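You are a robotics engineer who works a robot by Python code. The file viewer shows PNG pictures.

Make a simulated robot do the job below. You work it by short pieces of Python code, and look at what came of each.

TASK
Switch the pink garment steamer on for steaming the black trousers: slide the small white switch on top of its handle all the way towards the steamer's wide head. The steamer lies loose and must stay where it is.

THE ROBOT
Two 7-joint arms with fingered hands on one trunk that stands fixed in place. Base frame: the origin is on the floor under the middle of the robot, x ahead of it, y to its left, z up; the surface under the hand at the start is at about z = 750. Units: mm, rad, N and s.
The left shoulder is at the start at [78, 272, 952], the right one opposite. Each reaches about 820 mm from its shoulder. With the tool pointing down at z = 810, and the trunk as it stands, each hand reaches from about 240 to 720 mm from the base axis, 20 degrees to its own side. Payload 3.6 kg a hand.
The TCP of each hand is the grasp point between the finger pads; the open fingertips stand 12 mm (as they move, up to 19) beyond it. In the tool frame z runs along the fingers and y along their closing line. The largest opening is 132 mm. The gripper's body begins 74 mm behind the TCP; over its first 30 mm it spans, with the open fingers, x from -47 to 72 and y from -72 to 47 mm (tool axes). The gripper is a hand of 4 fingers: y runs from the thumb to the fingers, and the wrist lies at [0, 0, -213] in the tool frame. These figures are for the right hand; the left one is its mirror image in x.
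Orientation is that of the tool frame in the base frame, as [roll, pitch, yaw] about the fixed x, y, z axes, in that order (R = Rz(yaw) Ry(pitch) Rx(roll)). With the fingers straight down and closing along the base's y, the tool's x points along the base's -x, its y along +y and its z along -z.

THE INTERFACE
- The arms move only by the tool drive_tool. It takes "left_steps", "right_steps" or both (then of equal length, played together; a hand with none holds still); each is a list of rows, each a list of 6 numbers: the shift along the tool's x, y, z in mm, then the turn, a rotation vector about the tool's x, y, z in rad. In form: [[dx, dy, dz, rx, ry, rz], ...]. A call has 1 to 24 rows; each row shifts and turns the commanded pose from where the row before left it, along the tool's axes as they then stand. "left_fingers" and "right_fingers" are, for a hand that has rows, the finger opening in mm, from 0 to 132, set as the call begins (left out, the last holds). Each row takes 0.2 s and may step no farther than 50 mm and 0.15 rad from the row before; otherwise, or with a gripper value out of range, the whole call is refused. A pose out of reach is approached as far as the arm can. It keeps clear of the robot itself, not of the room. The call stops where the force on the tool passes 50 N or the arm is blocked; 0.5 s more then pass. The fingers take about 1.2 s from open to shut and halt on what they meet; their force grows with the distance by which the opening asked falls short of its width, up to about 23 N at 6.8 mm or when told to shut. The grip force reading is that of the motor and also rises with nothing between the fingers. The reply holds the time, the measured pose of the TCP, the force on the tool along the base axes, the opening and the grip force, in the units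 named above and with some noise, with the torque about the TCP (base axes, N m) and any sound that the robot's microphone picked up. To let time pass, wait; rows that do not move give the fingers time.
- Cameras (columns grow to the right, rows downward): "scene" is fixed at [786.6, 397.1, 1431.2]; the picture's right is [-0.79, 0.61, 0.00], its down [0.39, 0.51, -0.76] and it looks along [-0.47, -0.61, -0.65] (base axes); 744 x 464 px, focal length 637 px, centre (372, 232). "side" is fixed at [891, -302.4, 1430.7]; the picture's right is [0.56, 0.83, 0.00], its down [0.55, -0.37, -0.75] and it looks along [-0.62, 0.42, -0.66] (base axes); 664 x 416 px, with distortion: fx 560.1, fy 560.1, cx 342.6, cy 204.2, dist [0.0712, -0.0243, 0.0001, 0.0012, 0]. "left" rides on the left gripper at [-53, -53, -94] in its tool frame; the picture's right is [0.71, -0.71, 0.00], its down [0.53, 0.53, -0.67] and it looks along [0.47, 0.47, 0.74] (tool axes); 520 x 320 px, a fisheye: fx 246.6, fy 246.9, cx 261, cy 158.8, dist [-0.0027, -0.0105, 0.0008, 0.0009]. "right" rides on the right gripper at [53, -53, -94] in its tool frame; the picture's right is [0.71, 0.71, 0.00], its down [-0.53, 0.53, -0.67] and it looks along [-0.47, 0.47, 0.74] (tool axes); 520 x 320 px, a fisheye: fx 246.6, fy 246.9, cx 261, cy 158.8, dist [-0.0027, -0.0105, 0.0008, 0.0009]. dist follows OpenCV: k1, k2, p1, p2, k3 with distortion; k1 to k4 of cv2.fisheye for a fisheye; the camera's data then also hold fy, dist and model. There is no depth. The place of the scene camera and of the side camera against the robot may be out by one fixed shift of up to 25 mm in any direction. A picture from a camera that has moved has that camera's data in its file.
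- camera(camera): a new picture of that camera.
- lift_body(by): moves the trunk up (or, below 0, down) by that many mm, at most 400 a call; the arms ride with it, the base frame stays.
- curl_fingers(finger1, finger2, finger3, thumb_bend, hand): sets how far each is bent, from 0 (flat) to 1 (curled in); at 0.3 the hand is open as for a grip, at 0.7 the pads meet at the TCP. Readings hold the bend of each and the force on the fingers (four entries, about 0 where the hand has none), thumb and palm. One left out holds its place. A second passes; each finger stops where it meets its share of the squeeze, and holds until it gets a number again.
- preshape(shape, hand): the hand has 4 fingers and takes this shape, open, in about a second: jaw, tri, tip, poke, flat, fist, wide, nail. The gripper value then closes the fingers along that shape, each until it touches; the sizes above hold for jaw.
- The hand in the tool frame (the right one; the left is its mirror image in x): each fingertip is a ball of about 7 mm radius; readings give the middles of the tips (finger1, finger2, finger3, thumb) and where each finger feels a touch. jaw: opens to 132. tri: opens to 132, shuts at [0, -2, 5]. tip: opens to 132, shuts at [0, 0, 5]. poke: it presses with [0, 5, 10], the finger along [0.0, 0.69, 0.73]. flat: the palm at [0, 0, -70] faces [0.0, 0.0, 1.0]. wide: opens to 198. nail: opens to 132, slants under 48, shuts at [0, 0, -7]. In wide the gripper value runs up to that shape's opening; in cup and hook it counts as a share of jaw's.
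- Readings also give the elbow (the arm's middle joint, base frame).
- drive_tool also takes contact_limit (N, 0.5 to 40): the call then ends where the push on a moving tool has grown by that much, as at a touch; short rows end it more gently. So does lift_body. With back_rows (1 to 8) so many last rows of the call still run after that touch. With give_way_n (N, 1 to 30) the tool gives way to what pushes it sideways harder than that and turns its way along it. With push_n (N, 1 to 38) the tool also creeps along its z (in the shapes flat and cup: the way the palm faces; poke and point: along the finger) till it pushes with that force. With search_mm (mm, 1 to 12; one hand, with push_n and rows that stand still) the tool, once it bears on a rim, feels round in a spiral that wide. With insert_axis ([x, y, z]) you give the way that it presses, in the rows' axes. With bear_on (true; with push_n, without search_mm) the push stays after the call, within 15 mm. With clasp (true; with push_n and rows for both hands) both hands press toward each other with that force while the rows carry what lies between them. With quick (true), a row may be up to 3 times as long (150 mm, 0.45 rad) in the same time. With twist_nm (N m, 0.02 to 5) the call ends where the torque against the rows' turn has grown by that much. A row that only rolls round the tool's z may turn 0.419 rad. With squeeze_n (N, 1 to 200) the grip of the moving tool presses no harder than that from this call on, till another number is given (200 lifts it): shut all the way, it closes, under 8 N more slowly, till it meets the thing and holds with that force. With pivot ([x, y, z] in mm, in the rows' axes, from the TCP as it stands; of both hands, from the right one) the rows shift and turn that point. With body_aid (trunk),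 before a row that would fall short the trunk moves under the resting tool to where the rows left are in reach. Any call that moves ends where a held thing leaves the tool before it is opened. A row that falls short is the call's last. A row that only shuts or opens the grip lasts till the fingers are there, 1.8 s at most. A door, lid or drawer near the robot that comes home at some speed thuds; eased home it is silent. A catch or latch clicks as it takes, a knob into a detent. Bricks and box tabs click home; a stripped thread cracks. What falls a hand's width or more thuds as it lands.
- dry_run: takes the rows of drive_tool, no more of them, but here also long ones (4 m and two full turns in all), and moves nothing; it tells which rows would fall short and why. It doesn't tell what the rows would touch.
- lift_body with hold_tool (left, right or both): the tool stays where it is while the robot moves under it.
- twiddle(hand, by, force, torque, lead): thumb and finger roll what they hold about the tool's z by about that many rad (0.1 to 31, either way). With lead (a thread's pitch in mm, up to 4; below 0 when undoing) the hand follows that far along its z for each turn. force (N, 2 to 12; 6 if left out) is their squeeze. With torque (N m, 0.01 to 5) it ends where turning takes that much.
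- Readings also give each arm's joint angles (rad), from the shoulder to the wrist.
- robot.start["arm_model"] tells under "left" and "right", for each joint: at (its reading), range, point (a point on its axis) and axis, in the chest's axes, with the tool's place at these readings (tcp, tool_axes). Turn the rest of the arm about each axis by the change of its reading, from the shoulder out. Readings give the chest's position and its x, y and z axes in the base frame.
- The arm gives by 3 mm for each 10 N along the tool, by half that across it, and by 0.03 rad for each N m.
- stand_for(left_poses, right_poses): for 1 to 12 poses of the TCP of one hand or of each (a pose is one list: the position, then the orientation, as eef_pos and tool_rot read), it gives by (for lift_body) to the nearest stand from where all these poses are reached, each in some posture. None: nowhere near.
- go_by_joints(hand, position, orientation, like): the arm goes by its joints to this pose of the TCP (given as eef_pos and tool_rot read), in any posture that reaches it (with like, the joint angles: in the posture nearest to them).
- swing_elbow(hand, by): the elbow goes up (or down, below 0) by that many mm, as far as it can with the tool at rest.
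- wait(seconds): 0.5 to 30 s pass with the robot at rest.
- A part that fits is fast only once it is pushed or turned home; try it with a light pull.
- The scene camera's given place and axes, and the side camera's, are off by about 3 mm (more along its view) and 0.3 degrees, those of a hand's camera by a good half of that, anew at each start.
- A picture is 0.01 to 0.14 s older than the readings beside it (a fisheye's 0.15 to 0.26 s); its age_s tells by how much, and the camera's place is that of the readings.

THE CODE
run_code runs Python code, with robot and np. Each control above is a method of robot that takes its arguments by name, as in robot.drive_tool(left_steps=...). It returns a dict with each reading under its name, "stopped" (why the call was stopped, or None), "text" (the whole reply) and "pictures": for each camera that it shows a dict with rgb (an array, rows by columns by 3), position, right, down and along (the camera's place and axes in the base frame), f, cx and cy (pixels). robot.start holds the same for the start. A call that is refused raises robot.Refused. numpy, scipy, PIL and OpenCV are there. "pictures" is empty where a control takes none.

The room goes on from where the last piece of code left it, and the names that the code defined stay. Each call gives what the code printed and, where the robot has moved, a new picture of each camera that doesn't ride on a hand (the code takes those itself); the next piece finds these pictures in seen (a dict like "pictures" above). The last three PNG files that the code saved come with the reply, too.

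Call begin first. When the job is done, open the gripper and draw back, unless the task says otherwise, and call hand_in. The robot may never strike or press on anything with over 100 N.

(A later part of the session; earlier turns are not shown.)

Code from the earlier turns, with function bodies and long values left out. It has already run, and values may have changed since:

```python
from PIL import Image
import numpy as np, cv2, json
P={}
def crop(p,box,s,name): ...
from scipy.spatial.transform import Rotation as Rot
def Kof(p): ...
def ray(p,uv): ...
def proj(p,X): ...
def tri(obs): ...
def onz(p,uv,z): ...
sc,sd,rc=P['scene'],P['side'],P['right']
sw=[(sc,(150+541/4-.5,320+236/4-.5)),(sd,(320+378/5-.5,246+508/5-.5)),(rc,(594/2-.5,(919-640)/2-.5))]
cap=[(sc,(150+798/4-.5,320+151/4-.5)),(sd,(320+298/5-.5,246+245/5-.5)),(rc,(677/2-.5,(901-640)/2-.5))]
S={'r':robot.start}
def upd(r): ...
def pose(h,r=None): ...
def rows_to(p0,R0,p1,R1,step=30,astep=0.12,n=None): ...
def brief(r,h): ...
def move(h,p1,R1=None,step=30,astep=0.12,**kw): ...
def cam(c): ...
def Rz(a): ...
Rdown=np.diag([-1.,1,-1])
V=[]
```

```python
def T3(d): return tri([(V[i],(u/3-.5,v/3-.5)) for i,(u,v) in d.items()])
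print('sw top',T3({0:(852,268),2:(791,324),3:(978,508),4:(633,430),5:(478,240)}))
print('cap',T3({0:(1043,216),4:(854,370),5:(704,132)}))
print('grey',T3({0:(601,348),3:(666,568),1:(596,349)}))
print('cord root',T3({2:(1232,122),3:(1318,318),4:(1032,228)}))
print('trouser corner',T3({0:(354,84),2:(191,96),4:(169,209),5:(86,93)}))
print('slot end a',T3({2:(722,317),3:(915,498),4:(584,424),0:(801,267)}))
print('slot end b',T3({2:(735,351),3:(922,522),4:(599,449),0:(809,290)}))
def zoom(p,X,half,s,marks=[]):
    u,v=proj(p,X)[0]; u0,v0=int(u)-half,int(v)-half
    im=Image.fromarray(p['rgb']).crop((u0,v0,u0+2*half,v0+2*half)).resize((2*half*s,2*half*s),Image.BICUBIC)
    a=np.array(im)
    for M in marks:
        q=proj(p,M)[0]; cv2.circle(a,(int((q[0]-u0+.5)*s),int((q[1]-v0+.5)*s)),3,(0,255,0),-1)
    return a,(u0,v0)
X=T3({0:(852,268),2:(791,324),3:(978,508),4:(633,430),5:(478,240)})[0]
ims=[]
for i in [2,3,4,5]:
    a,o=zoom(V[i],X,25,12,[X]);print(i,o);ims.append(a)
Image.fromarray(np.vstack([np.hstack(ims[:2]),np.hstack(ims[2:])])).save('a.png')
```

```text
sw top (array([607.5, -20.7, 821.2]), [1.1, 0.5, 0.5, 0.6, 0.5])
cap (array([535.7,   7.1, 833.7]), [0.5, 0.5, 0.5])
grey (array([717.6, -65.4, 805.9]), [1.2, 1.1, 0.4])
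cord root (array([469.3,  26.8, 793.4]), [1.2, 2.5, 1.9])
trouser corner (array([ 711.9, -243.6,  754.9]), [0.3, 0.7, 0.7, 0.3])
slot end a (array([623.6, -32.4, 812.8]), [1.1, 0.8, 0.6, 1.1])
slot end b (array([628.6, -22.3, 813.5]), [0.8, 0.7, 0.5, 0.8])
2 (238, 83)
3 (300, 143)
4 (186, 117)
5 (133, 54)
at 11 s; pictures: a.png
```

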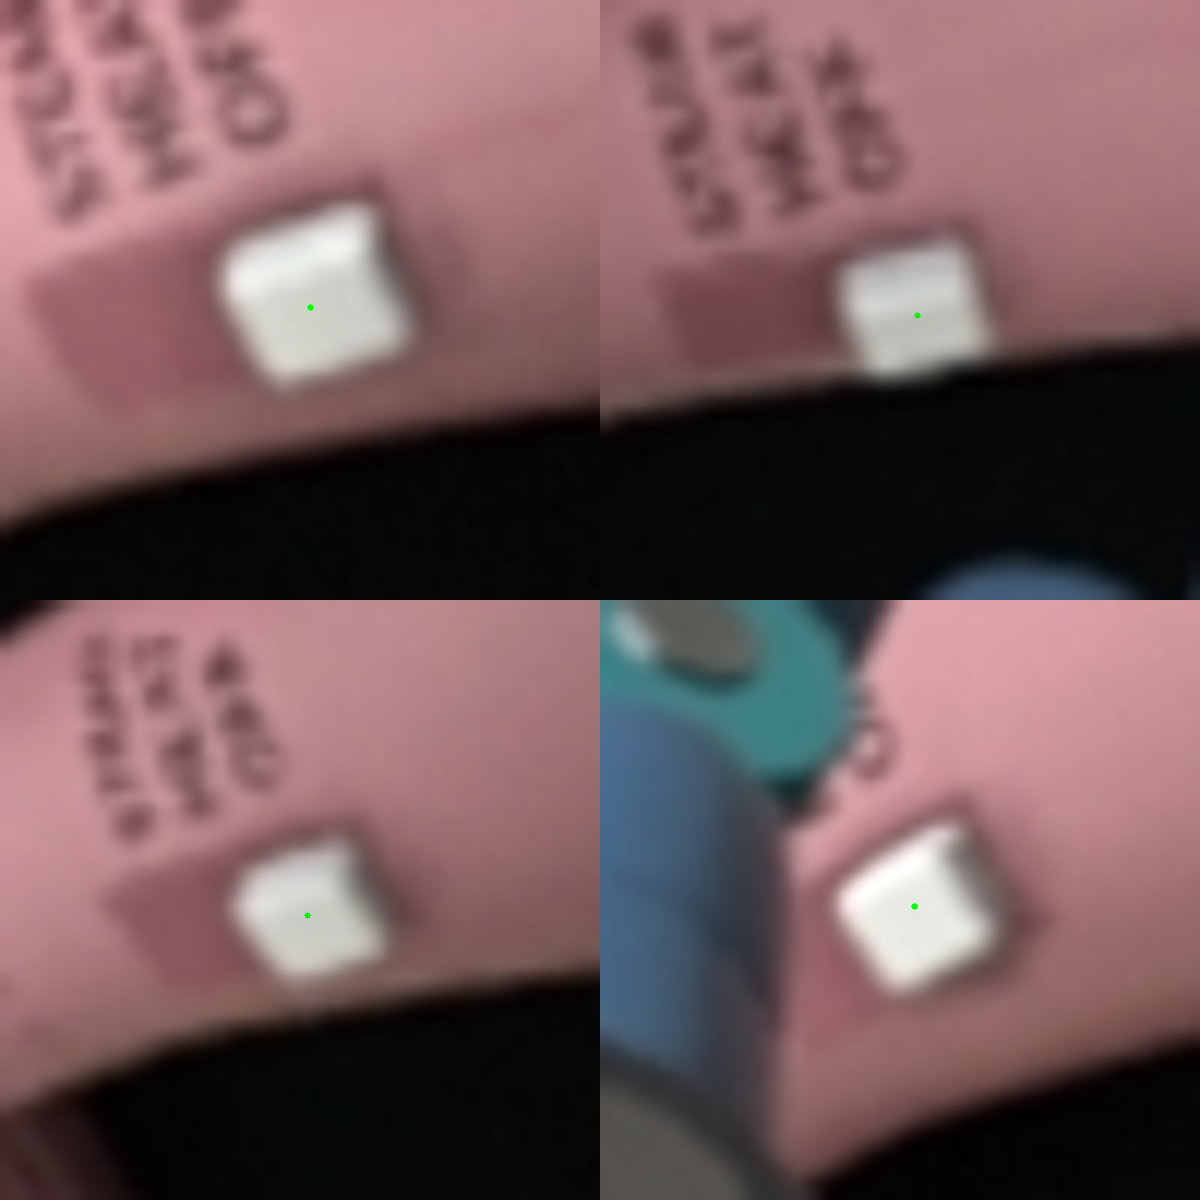

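```python
move('right',(560,-130,930),Rdown)
r=upd(robot.preshape(shape='poke',hand='right'))
print(r['right_bend'],r['right_fingertips'])
upd(robot.wait(seconds=0.6))
v=cam('right');Image.fromarray(v['rgb']).resize((1040,640),Image.LANCZOS).save('a.png')
crop(cam('side'),(150,120,450,416),3,'b.png')
crop(cam('scene'),(120,120,420,416),3,'c.png')
```

```text
right t 13.1 pos [561.1, -129.5, 931.8] rot [3.141, 0.004, -3.14] F [0.5, -0.4, -0.6] T [-0.03, 0.03, 0.03] open 132.1 ff [0.0, 0.0, 0.0, 0.0, 0.1, 0.1] stopped None
[0.77, 0.76, 0.77, 0.86] [[17.4, -0.4, -25.5], [-0.4, 18.7, -23.7], [-17.0, 0.7, -25.9], [0.5, 4.6, 4.1]]
at 15 s; pictures: scene, side, a.png, b.png, c.png
```

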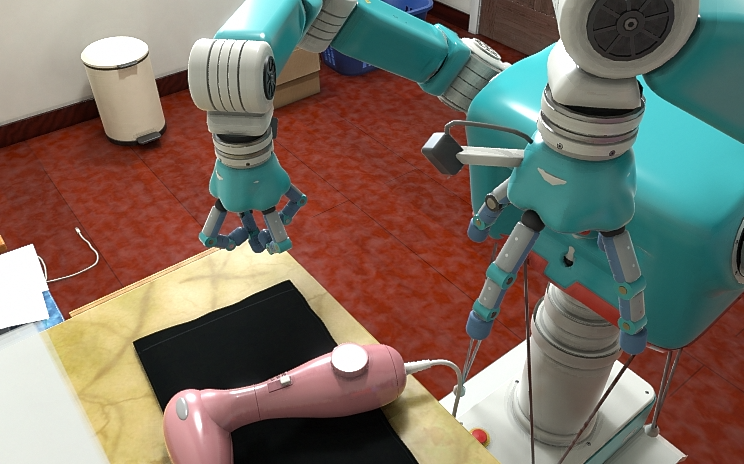

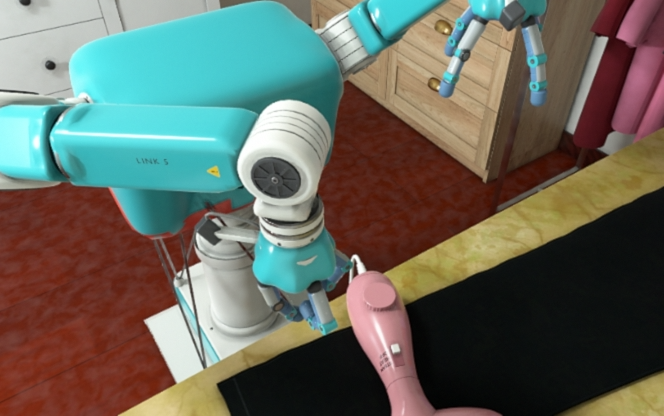

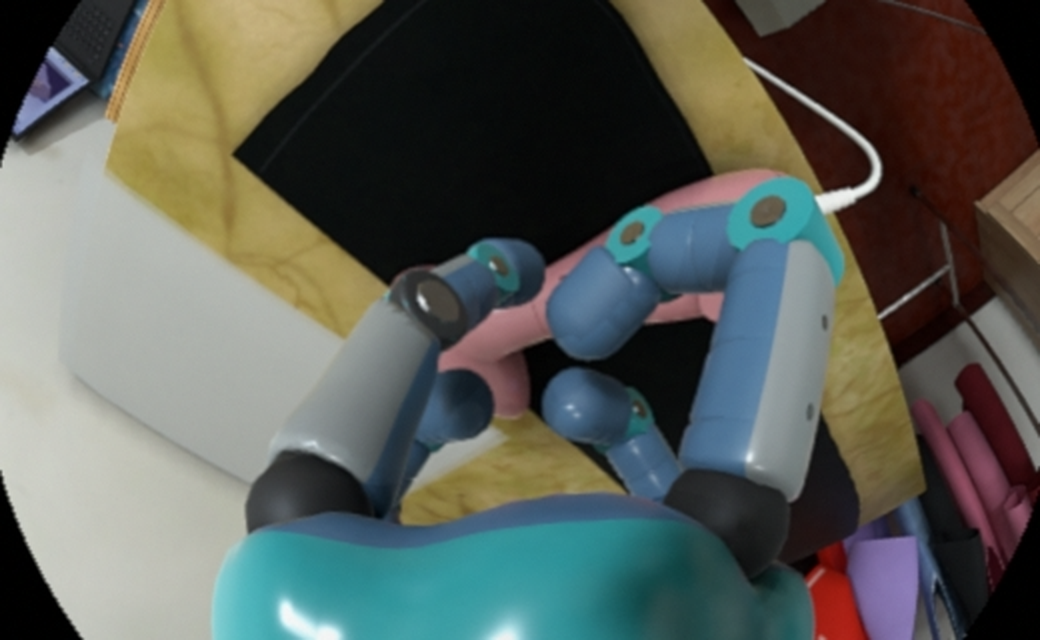

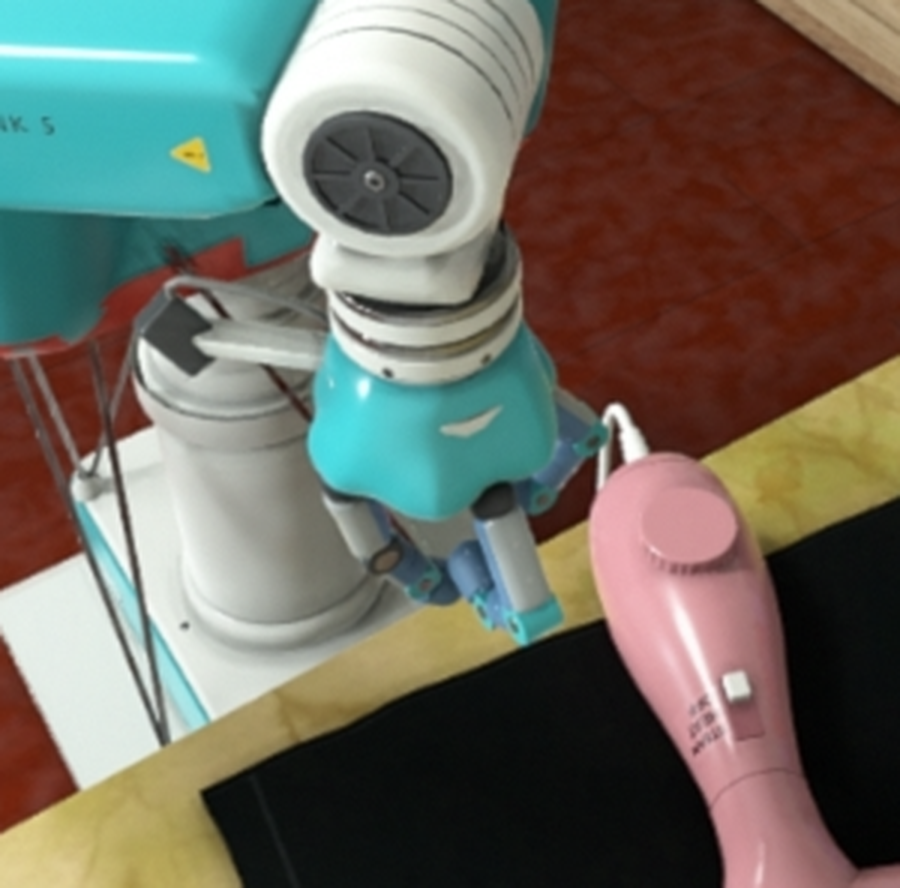

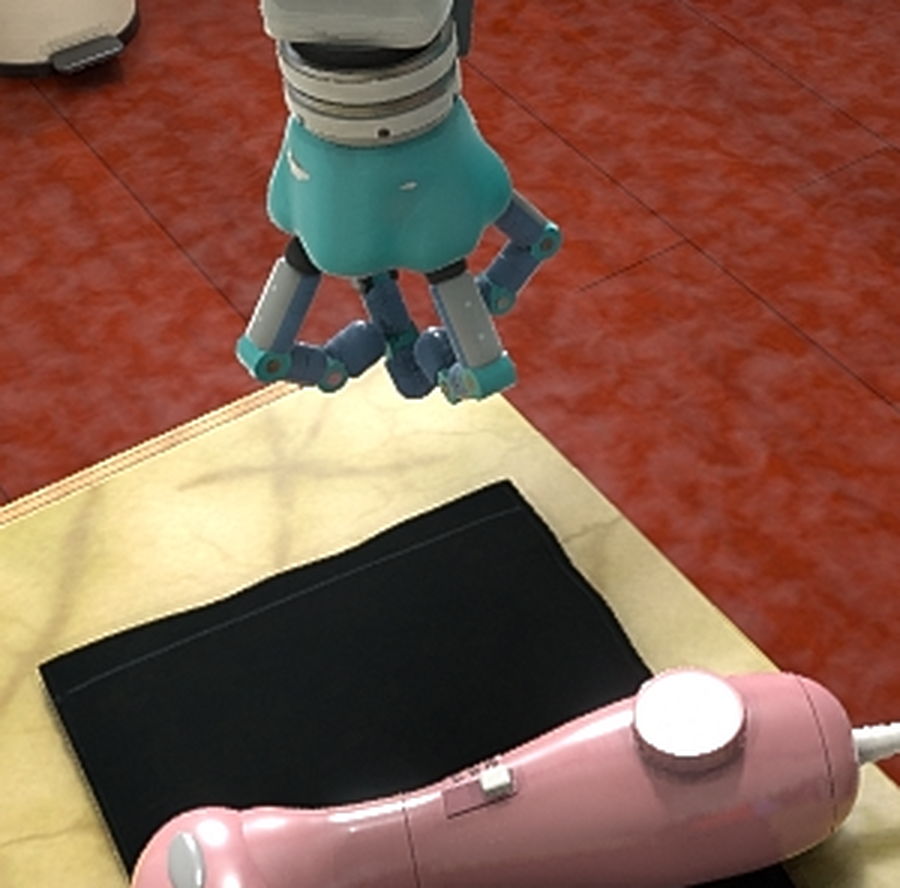

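```python
from scipy.optimize import least_squares
shift=np.array([16.3,-0.6,-10.9])
def fix(p):
    q=dict(p);q['position']=np.array(p['position'])+shift;return q
sc0,sd0=fix(sc),fix(sd)
SW=np.array([607.5,-20.7,821.2]);hd=np.radians(-21.4)
es=np.array([np.cos(hd),np.sin(hd),0]);el=np.array([-np.sin(hd),np.cos(hd),0]);ez=np.array([0,0,1.])
def W(s,l,z): return np.array([SW[0],SW[1],0])+s*es+l*el+z*ez
def L(X): X=np.array(X)-[SW[0],SW[1],0]; return np.array([X@es,X@el,X[2]])
# outline points of the handle/tank (pink against black or the board)
def edges(p):
    a=p['rgb'].astype(float);R,G,B=a[...,0],a[...,1],a[...,2]
    pink=((R-G)>22)&(B>0.85*G)&(R>75)&(G>0.4*R)
    dark=(a.max(2)<45)
    k=np.ones((3,3),np.uint8)
    cs,_=cv2.findContours(pink.astype(np.uint8),cv2.RETR_EXTERNAL,cv2.CHAIN_APPROX_NONE)
    yel=(G-B>30)&(R-G<40)&(G>90)
    ok=cv2.dilate((dark|yel).astype(np.uint8),np.ones((5,5),np.uint8))>0
    pts=np.vstack([c[:,0] for c in cs if len(c)>60])
    return pts[ok[pts[:,1],pts[:,0]]]
views=[V[0],V[2],V[3],V[4],V[5],sc0,sd0,rc]
rays=[]
for j,p in enumerate(views):
    for uv in edges(p):
        o,d=ray(p,uv);rays.append(np.r_[o,d,j])
rays=np.array(rays)
def sr(par,rays):
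    a=W(0,par[0],par[1]);u=es+par[2]*el+par[3]*ez;u/=np.linalg.norm(u)
    o=rays[:,:3];d=rays[:,3:6];n=np.cross(u,d);nn=np.linalg.norm(n,axis=1)
    r=((o-a)*n).sum(1)/nn
    s=(np.cross(o-a,d)*n).sum(1)/nn**2
    return s,r
s,r=sr([0,793,0,0],rays)
m=(s>-135)&(s<50)&(abs(r)<48)&(abs(r)>12)
kn=np.arange(-140,61,20.)
def res(x):
    s,r=sr(x[:4],rays[m]);return abs(r)-np.interp(s,kn,x[4:])
o=least_squares(res,np.r_[0,793,0,0,np.full(len(kn),30.)],loss='cauchy',f_scale=0.8)
print(np.round(o.x[:4],4).tolist());print(dict(zip(kn,np.round(o.x[4:],1))),np.median(abs(o.fun)))
AX=o.x
import matplotlib;matplotlib.use('Agg');import matplotlib.pyplot as plt
s,r=sr(o.x[:4],rays);plt.figure(figsize=(14,8));plt.scatter(s,r,c=rays[:,6],s=4,cmap='tab10');plt.xlim(-180,150);plt.ylim(-95,95);plt.grid();plt.savefig('a.png')
print('board edge',[onz(V[4],(u/3,v/3),752) for u,v in [(915,0),(1060,185),(1355,745)]])
```

```text
[0.3329, 791.2564, 0.012, 0.011]
{np.float64(-140.0): np.float64(24.7), np.float64(-120.0): np.float64(33.2), np.float64(-100.0): np.float64(37.7), np.float64(-80.0): np.float64(38.4), np.float64(-60.0): np.float64(37.5), np.float64(-40.0): np.float64(34.3), np.float64(-20.0): np.float64(29.6), np.float64(0.0): np.float64(25.1), np.float64(20.0): np.float64(21.3), np.float64(40.0): np.float64(19.7), np.float64(60.0): np.float64(20.9)} 0.43093490846815996
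Traceback (most recent call last):
  File "code7", line 42, in <module>
    import matplotlib;matplotlib.use('Agg');import matplotlib.pyplot as plt
    ^^^^^^^^^^^^^^^^^
ModuleNotFoundError: No module named 'matplotlib'
at 15 s; pictures: none, as the robot has not moved
```

```python
def rot(ax,deg): return Rot.from_rotvec(np.array(ax)*np.radians(deg)).as_matrix()
RL=rot(es,-8)@rot(el,-30)@Rz(113.6)@Rdown
print('left z in local',[round(float(RL[:,2]@e),2) for e in (es,el,ez)])
RR=rot(el,8)@rot(es,20)@Rz(-21.4)@Rdown
print('right z in local',[round(float(RR[:,2]@e),2) for e in (es,el,ez)], 'x',[round(float(RR[:,0]@e),2) for e in (es,el,ez)])
pL=W(-120,-1,836)
print(pL)
p0,R0=pose('left')
rows=rows_to(p0,R0,pL+[0,0,70],RL,n=18)+rows_to(pL+[0,0,70],RL,pL,RL,n=3)
print(robot.dry_run(left_steps=rows)['text'])
p0,R0=pose('right')
pR=W(-14,0,827)-RR@np.array([0.5,4.6,4.1])
rows=rows_to(p0,R0,pR+[0,0,40],RR,n=8)+rows_to(pR+[0,0,40],RR,pR,RR,n=2)+rows_to(pR,RR,pR+es*20,RR,n=2)
print(robot.dry_run(right_steps=rows)['text'])
```

```text
left z in local [0.5, -0.12, -0.86]
right z in local [-0.13, 0.34, -0.93] x [-0.99, -0.0, 0.14]
[495.4  22.2 836. ]
every row is in reach
left fingertips at the last pose, as now bent (base frame): [[472.0, 82.0, 800.0], [434.0, -13.0, 814.0], [520.0, -40.0, 865.0], [557.0, 56.0, 851.0]]
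every row is in reach
right fingertips at the last pose, as now bent (base frame): [[592.0, -31.0, 857.0], [618.0, -21.0, 861.0], [628.0, -45.0, 852.0], [610.0, -26.0, 824.0]]
at 15 s; pictures: scene, side
```

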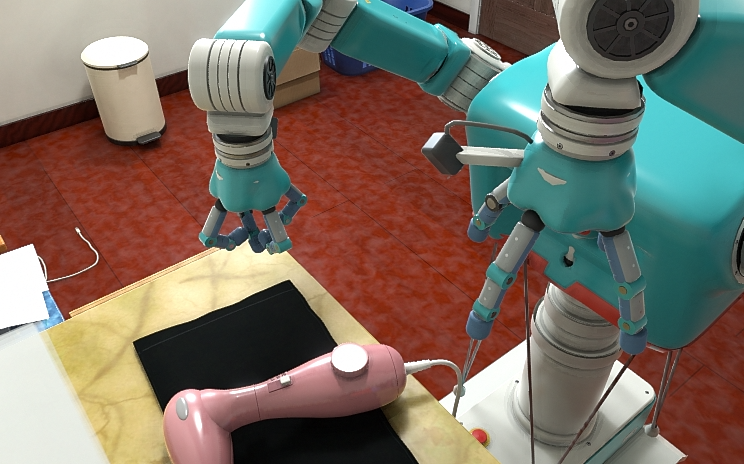

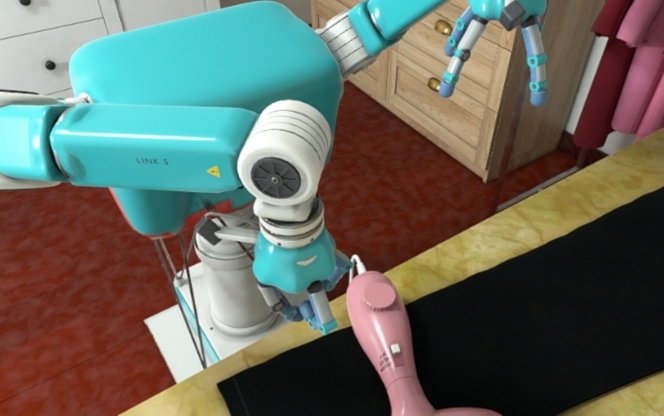

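```python
move('right',W(0,-70,900),RR)
move('left',pL+[0,0,70],RL,step=20,left_fingers=0)
r=move('left',pL+[0,0,22],RL,step=15)
r=upd(robot.wait(seconds=0.6))
def tips(h,r=None):
    r=r or S['r'];p,R=pose(h,r);return [p+R@np.array(t) for t in r[h+'_fingertips']]
print(r['left_fingertips'],r['left_finger forces'],r['left_joint angles'],[L(t) for t in tips('left')])
vl=cam('left');vr=cam('right')
im=np.concatenate([vl['rgb'],vr['rgb']],0)
Image.fromarray(im).resize((1300,1600),Image.LANCZOS).save('a.png')
```

```text
right t 16.7 pos [580.6, -85.0, 903.5] rot [2.797, -0.14, 2.766] F [-0.3, 0.1, -0.3] T [0.03, -0.01, 0.01] open 0.0 ff [0.0, 0.0, 0.1, 0.0, 0.0, 0.0] stopped None
left t 21.5 pos [498.2, 23.7, 906.8] rot [-2.854, -0.468, -1.19] F [0.3, -0.2, -0.8] T [0.02, 0.02, -0.05] open 3.2 ff [0.0, 0.0, 0.0, 0.0, 0.0, 0.0] stopped None
left t 22.8 pos [493.5, 20.7, 856.5] rot [-2.86, -0.459, -1.188] F [-0.8, 0.4, 0.2] T [0.01, -0.01, -0.02] open 0.2 ff [0.0, 0.1, 0.0, 0.1, 0.0, 0.1] stopped None
[[-4.9, -0.2, 6.9], [-0.4, 4.0, 6.1], [4.7, -0.2, 6.0], [0.1, -5.2, 5.1]] [0.1, 0.0, 0.1, 0.1, 0.0, 0.1] [2.608, 0.75, -2.11, 1.936, -1.26, 0.593, 1.983] [array([-120.5,   -0.5,  848.5]), array([-120.7,   -6.4,  850.2]), array([-115.1,   -6.6,  853.6]), array([-115.3,    0.2,  853.5])]
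at 23 s; pictures: scene, side, a.png
```

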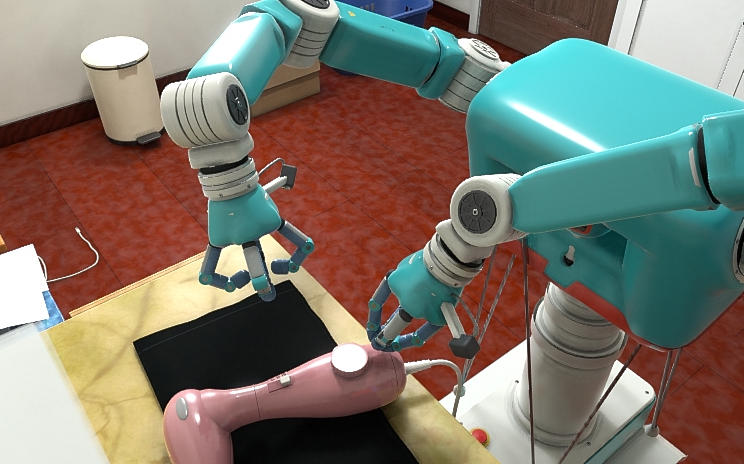

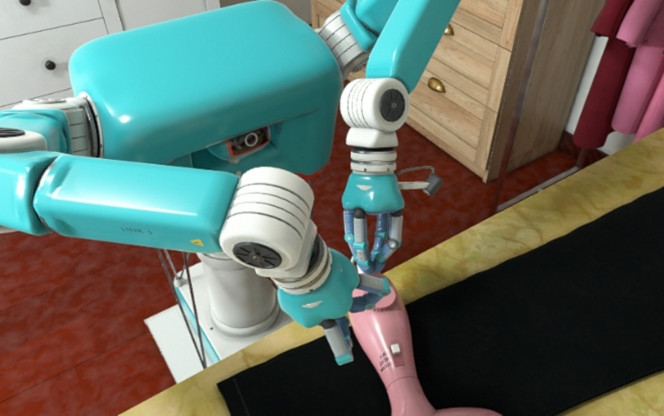

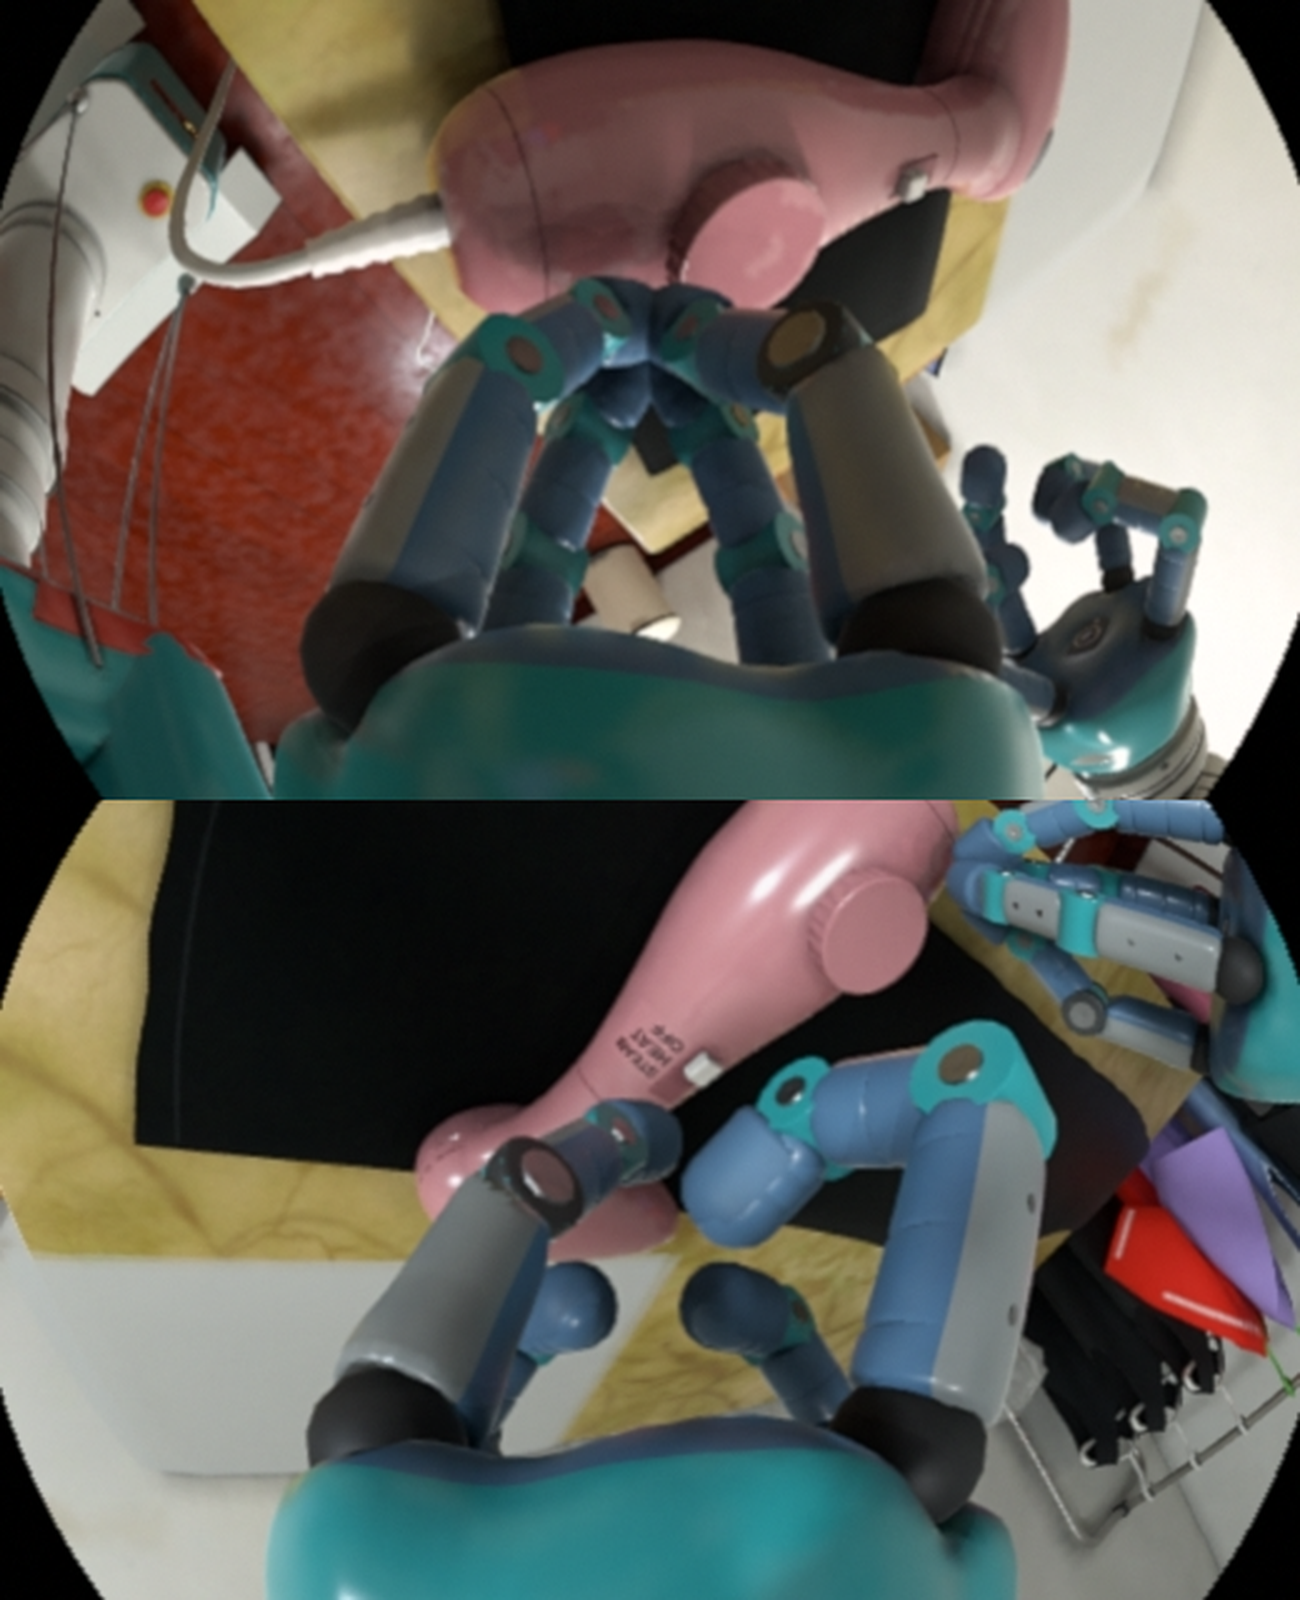

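```python
def rel(h,d,n=1,**kw):
    p,R=pose(h);d=np.array(d,float)
    rows=[list(map(float,R.T@d/n))+[0,0,0]]*n
    r=upd(robot.drive_tool(**{h+'_steps':rows},**kw));brief(r,h);return r
def rest(t=0.6):
    r=upd(robot.wait(seconds=t))
    print('mean F L',r['left_mean force'],'R',r['right_mean force'],'ffL',r['left_finger forces'],'ffR',r['right_finger forces'])
    return r
rel('left',es*3+el*1-ez*10,2)
rest()
print([L(t) for t in tips('left')])
r=rel('left',-ez*18,18,contact_limit=3)
print(r['text'][:300])
rest();print([L(t) for t in tips('left')])
vl=cam('left');vr=cam('right')
im=np.concatenate([vl['rgb'],vr['rgb']],0)
Image.fromarray(im).resize((1300,1600),Image.LANCZOS).save('a.png')
```

```text
left t 24.2 pos [498.2, 21.6, 845.8] rot [-2.86, -0.459, -1.188] F [0.7, 0.1, 0.2] T [-0.01, 0.02, 0.02] open 0.2 ff [0.0, 0.1, 0.0, 0.0, 0.0, 0.0] stopped None
mean F L [-0.74, 0.01, -0.29] R [-0.16, -0.16, -0.04] ffL [0.0, 0.0, 0.0, 0.1, 0.0, 0.1] ffR [0.0, 0.1, 0.0, 0.1, 0.0, 0.0]
[array([-117. ,    1.9,  837.7]), array([-117.2,   -4.1,  839.4]), array([-111.5,   -4.2,  842.8]), array([-111.7,    2.6,  842.7])]
left t 27.0 pos [497.4, 21.6, 841.4] rot [-2.86, -0.459, -1.188] F [-0.5, 0.0, 1.4] T [-0.03, 0.02, -0.07] open 0.2 ff [0.1, 0.1, 0.1, 0.0, 0.0, 0.1] stopped stopped in row 9 (left hand): the force on the tool changed by as much as was asked; the commanded pose now lies on the row's line, as far along as the tool got
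time_s: 27.0
left_eef_pos: [497.4, 21.6, 841.4]
left_tool_rot: [-2.86, -0.459, -1.188]
left_contact_force: [-0.5, 0.0, 1.4]
left_torque: [-0.03, 0.02, -0.07]
left_opening: 0.2
left_grasp_force: 23.7
left_shape: jaw
left_bend: [0.7, 0.7, 0.7, 0.71]
left_finger forces: [0.1, 0.1, 0.1, 0.0, 0.0, 0.1]
l
mean F L [-0.28, -0.39, 1.58] R [0.3, 0.15, 0.1] ffL [0.0, 0.1, 0.0, 0.0, 0.0, 0.0] ffR [0.0, 0.1, 0.1, 0.1, 0.0, 0.0]
[array([-117.4,    1.7,  833.2]), array([-117.6,   -4.2,  834.9]), array([-112. ,   -4.4,  838.3]), array([-112.2,    2.4,  838.2])]
at 28 s; pictures: scene, side, a.png
```

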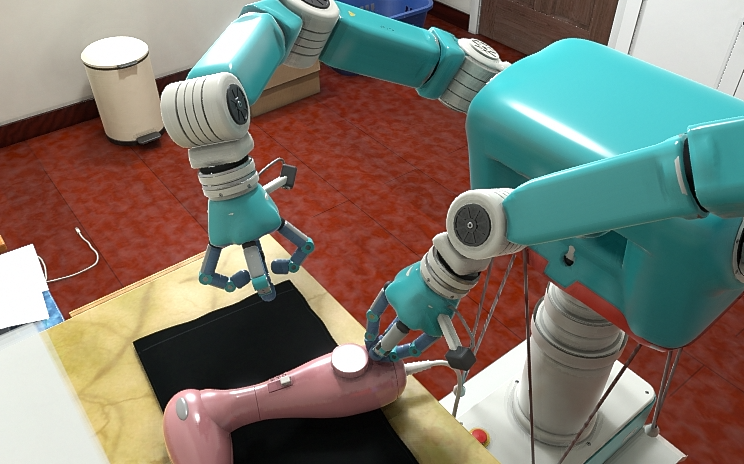

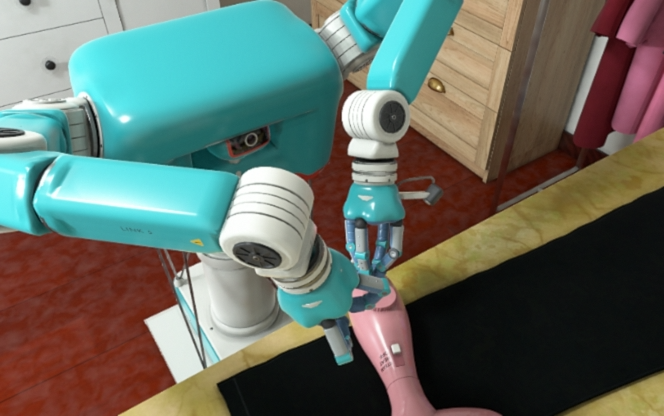

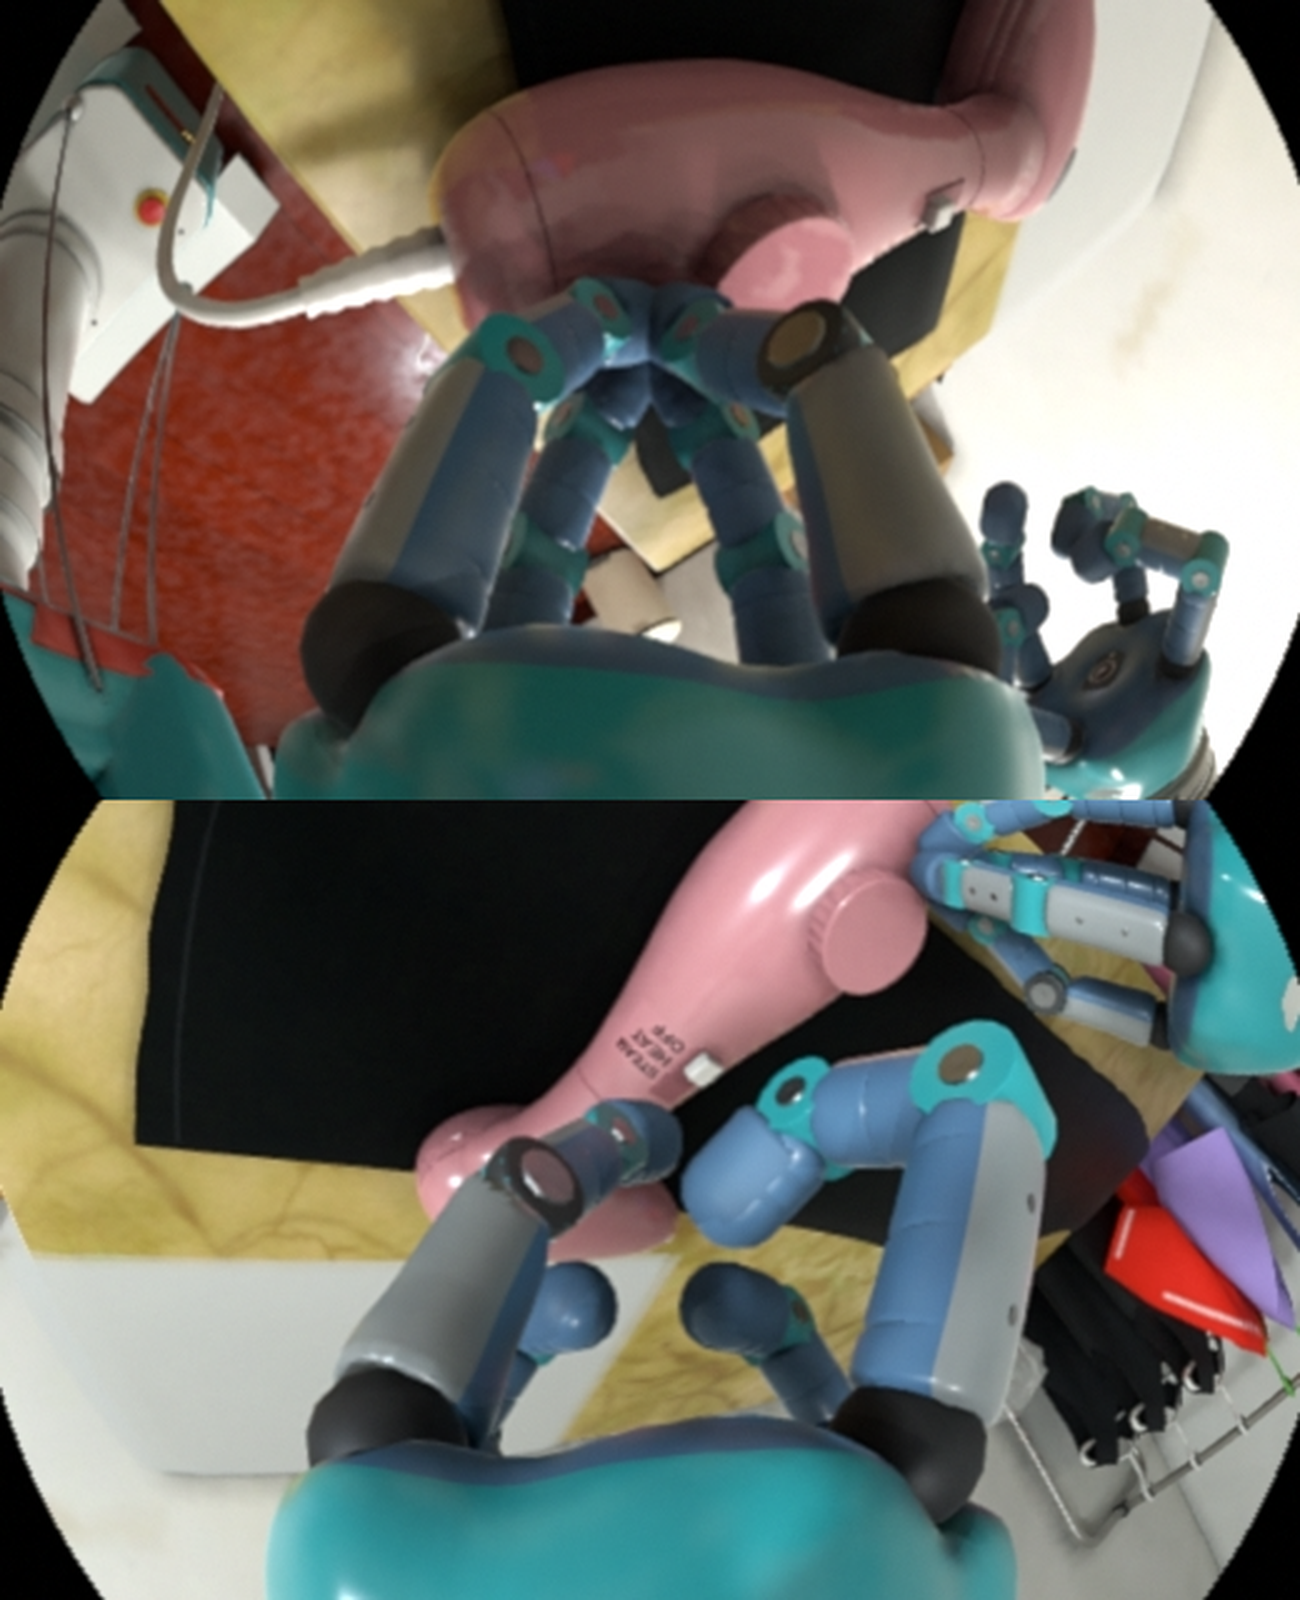

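```python
vr0=vr
def shots(name='a.png'):
    global vl,vr
    vl=cam('left');vr=cam('right')
    im=np.concatenate([vl['rgb'],vr['rgb']],0)
    Image.fromarray(im).resize((1300,1600),Image.LANCZOS).save(name)
for i in range(3):
    rel('left',-ez*1.2,2); r=rest()
    if r['left_mean force'][2]>11:break
print([L(t) for t in tips('left')])
shots()
```

```text
left t 28.3 pos [497.6, 21.5, 841.2] rot [-2.86, -0.459, -1.188] F [-0.3, 0.1, 2.4] T [-0.02, 0.0, 0.03] open 0.2 ff [0.0, 0.0, 0.0, 0.0, 0.0, 0.0] stopped None
mean F L [-1.33, -0.2, 3.62] R [-0.44, -0.16, -0.37] ffL [0.0, 0.0, 0.1, 0.0, 0.1, 0.0] ffR [0.0, 0.0, 0.0, 0.0, 0.1, 0.0]
left t 29.7 pos [496.5, 20.5, 841.4] rot [-2.859, -0.462, -1.19] F [-2.0, 0.3, 3.9] T [-0.02, 0.02, 0.01] open 0.2 ff [0.0, 0.1, 0.0, 0.1, 0.0, 0.1] stopped None
mean F L [-1.23, -0.36, 3.77] R [-0.1, 0.05, 0.11] ffL [0.1, 0.0, 0.0, 0.0, 0.0, 0.0] ffR [0.0, 0.0, 0.0, 0.1, 0.0, 0.0]
left t 30.9 pos [496.3, 20.2, 841.5] rot [-2.857, -0.464, -1.19] F [-0.2, -0.1, 6.9] T [-0.04, 0.0, 0.01] open 0.2 ff [0.0, 0.1, 0.1, 0.0, 0.0, 0.0] stopped None
mean F L [-0.15, -0.63, 6.8] R [0.04, -0.21, 0.07] ffL [0.1, 0.0, 0.0, 0.0, 0.0, 0.0] ffR [0.1, 0.0, 0.1, 0.0, 0.0, 0.1]
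[array([-117.9,   -0.1,  833.4]), array([-118.1,   -6.1,  835.1]), array([-112.4,   -6.2,  838.5]), array([-112.6,    0.6,  838.5])]
at 32 s; pictures: scene, side, a.png
```

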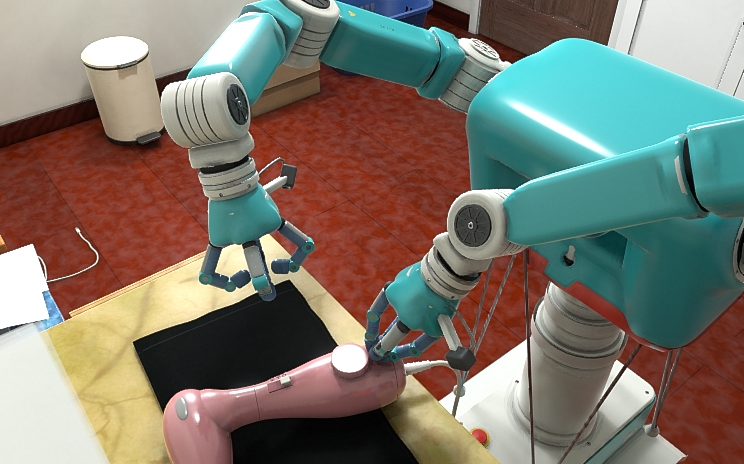

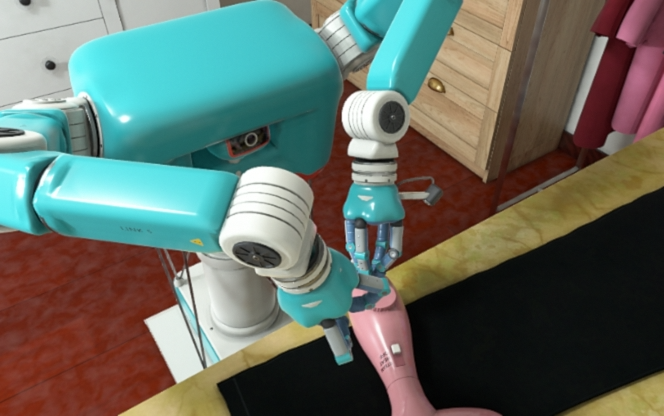

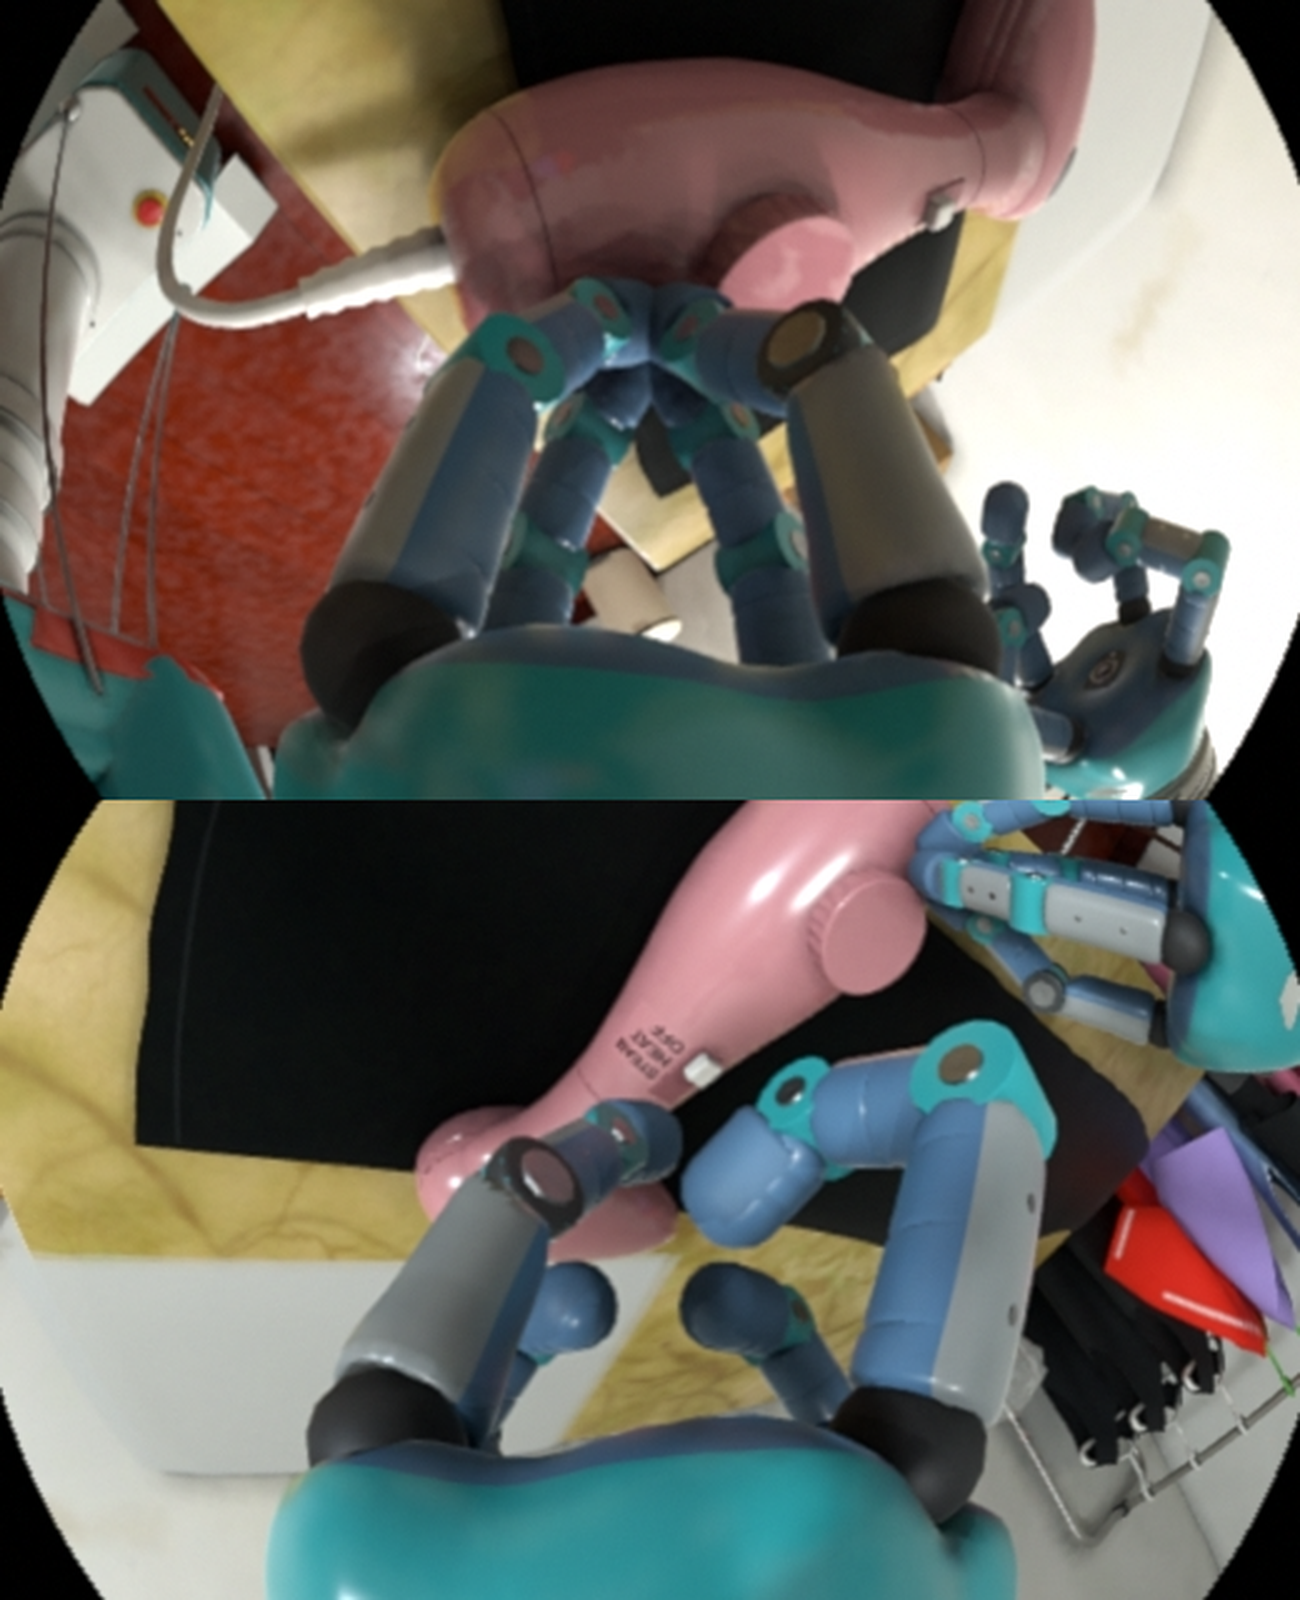

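```python
TH=np.array(S['r']['right_fingertips'][3]);print(TH)
def thumb(r=None): return tips('right',r)[3]
p0,R0=pose('right')
pR=W(-17,0,827)-RR@TH
rows=rows_to(p0,R0,pR+[0,0,40],RR,n=5)+rows_to(pR+[0,0,40],RR,pR,RR,n=4)+rows_to(pR,RR,pR+es*25-ez*5,RR,n=2)
print(robot.dry_run(right_steps=rows)['text'])
move('right',pR+[0,0,40],RR,step=12,contact_limit=5)
rest()
move('right',pR+[0,0,14],RR,step=5,contact_limit=3)
rest();print(L(thumb()))
shots()
crop(cam('scene'),(200,300,420,430),6,'b.png')
```

```text
[0.5 0.3 4.6]
every row is in reach
right fingertips at the last pose, as now bent (base frame): [[598.0, -29.0, 854.0], [623.0, -19.0, 858.0], [633.0, -43.0, 849.0], [615.0, -24.0, 822.0]]
right t 35.0 pos [592.0, -17.8, 871.3] rot [2.789, -0.139, 2.768] F [0.5, 0.2, 0.2] T [0.0, -0.03, 0.03] open 0.0 ff [0.0, 0.0, 0.0, 0.0, 0.1, 0.0] stopped None
mean F L [-0.22, -0.41, 6.72] R [-0.12, 0.11, -0.12] ffL [0.0, 0.1, 0.1, 0.0, 0.1, 0.0] ffR [0.1, 0.0, 0.0, 0.0, 0.0, 0.1]
right t 37.2 pos [591.2, -15.3, 846.5] rot [2.791, -0.139, 2.768] F [0.4, 0.1, -0.1] T [-0.01, 0.04, 0.01] open 0.0 ff [0.0, 0.0, 0.0, 0.2, 0.1, 0.0] stopped None
mean F L [-0.57, -0.47, 6.76] R [0.2, -0.07, 0.01] ffL [0.1, 0.0, 0.0, 0.0, 0.0, 0.0] ffR [0.0, 0.1, 0.1, 0.0, 0.1, 0.1]
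[-18.4   1.  842.6]
at 38 s; pictures: scene, side, a.png, b.png
```

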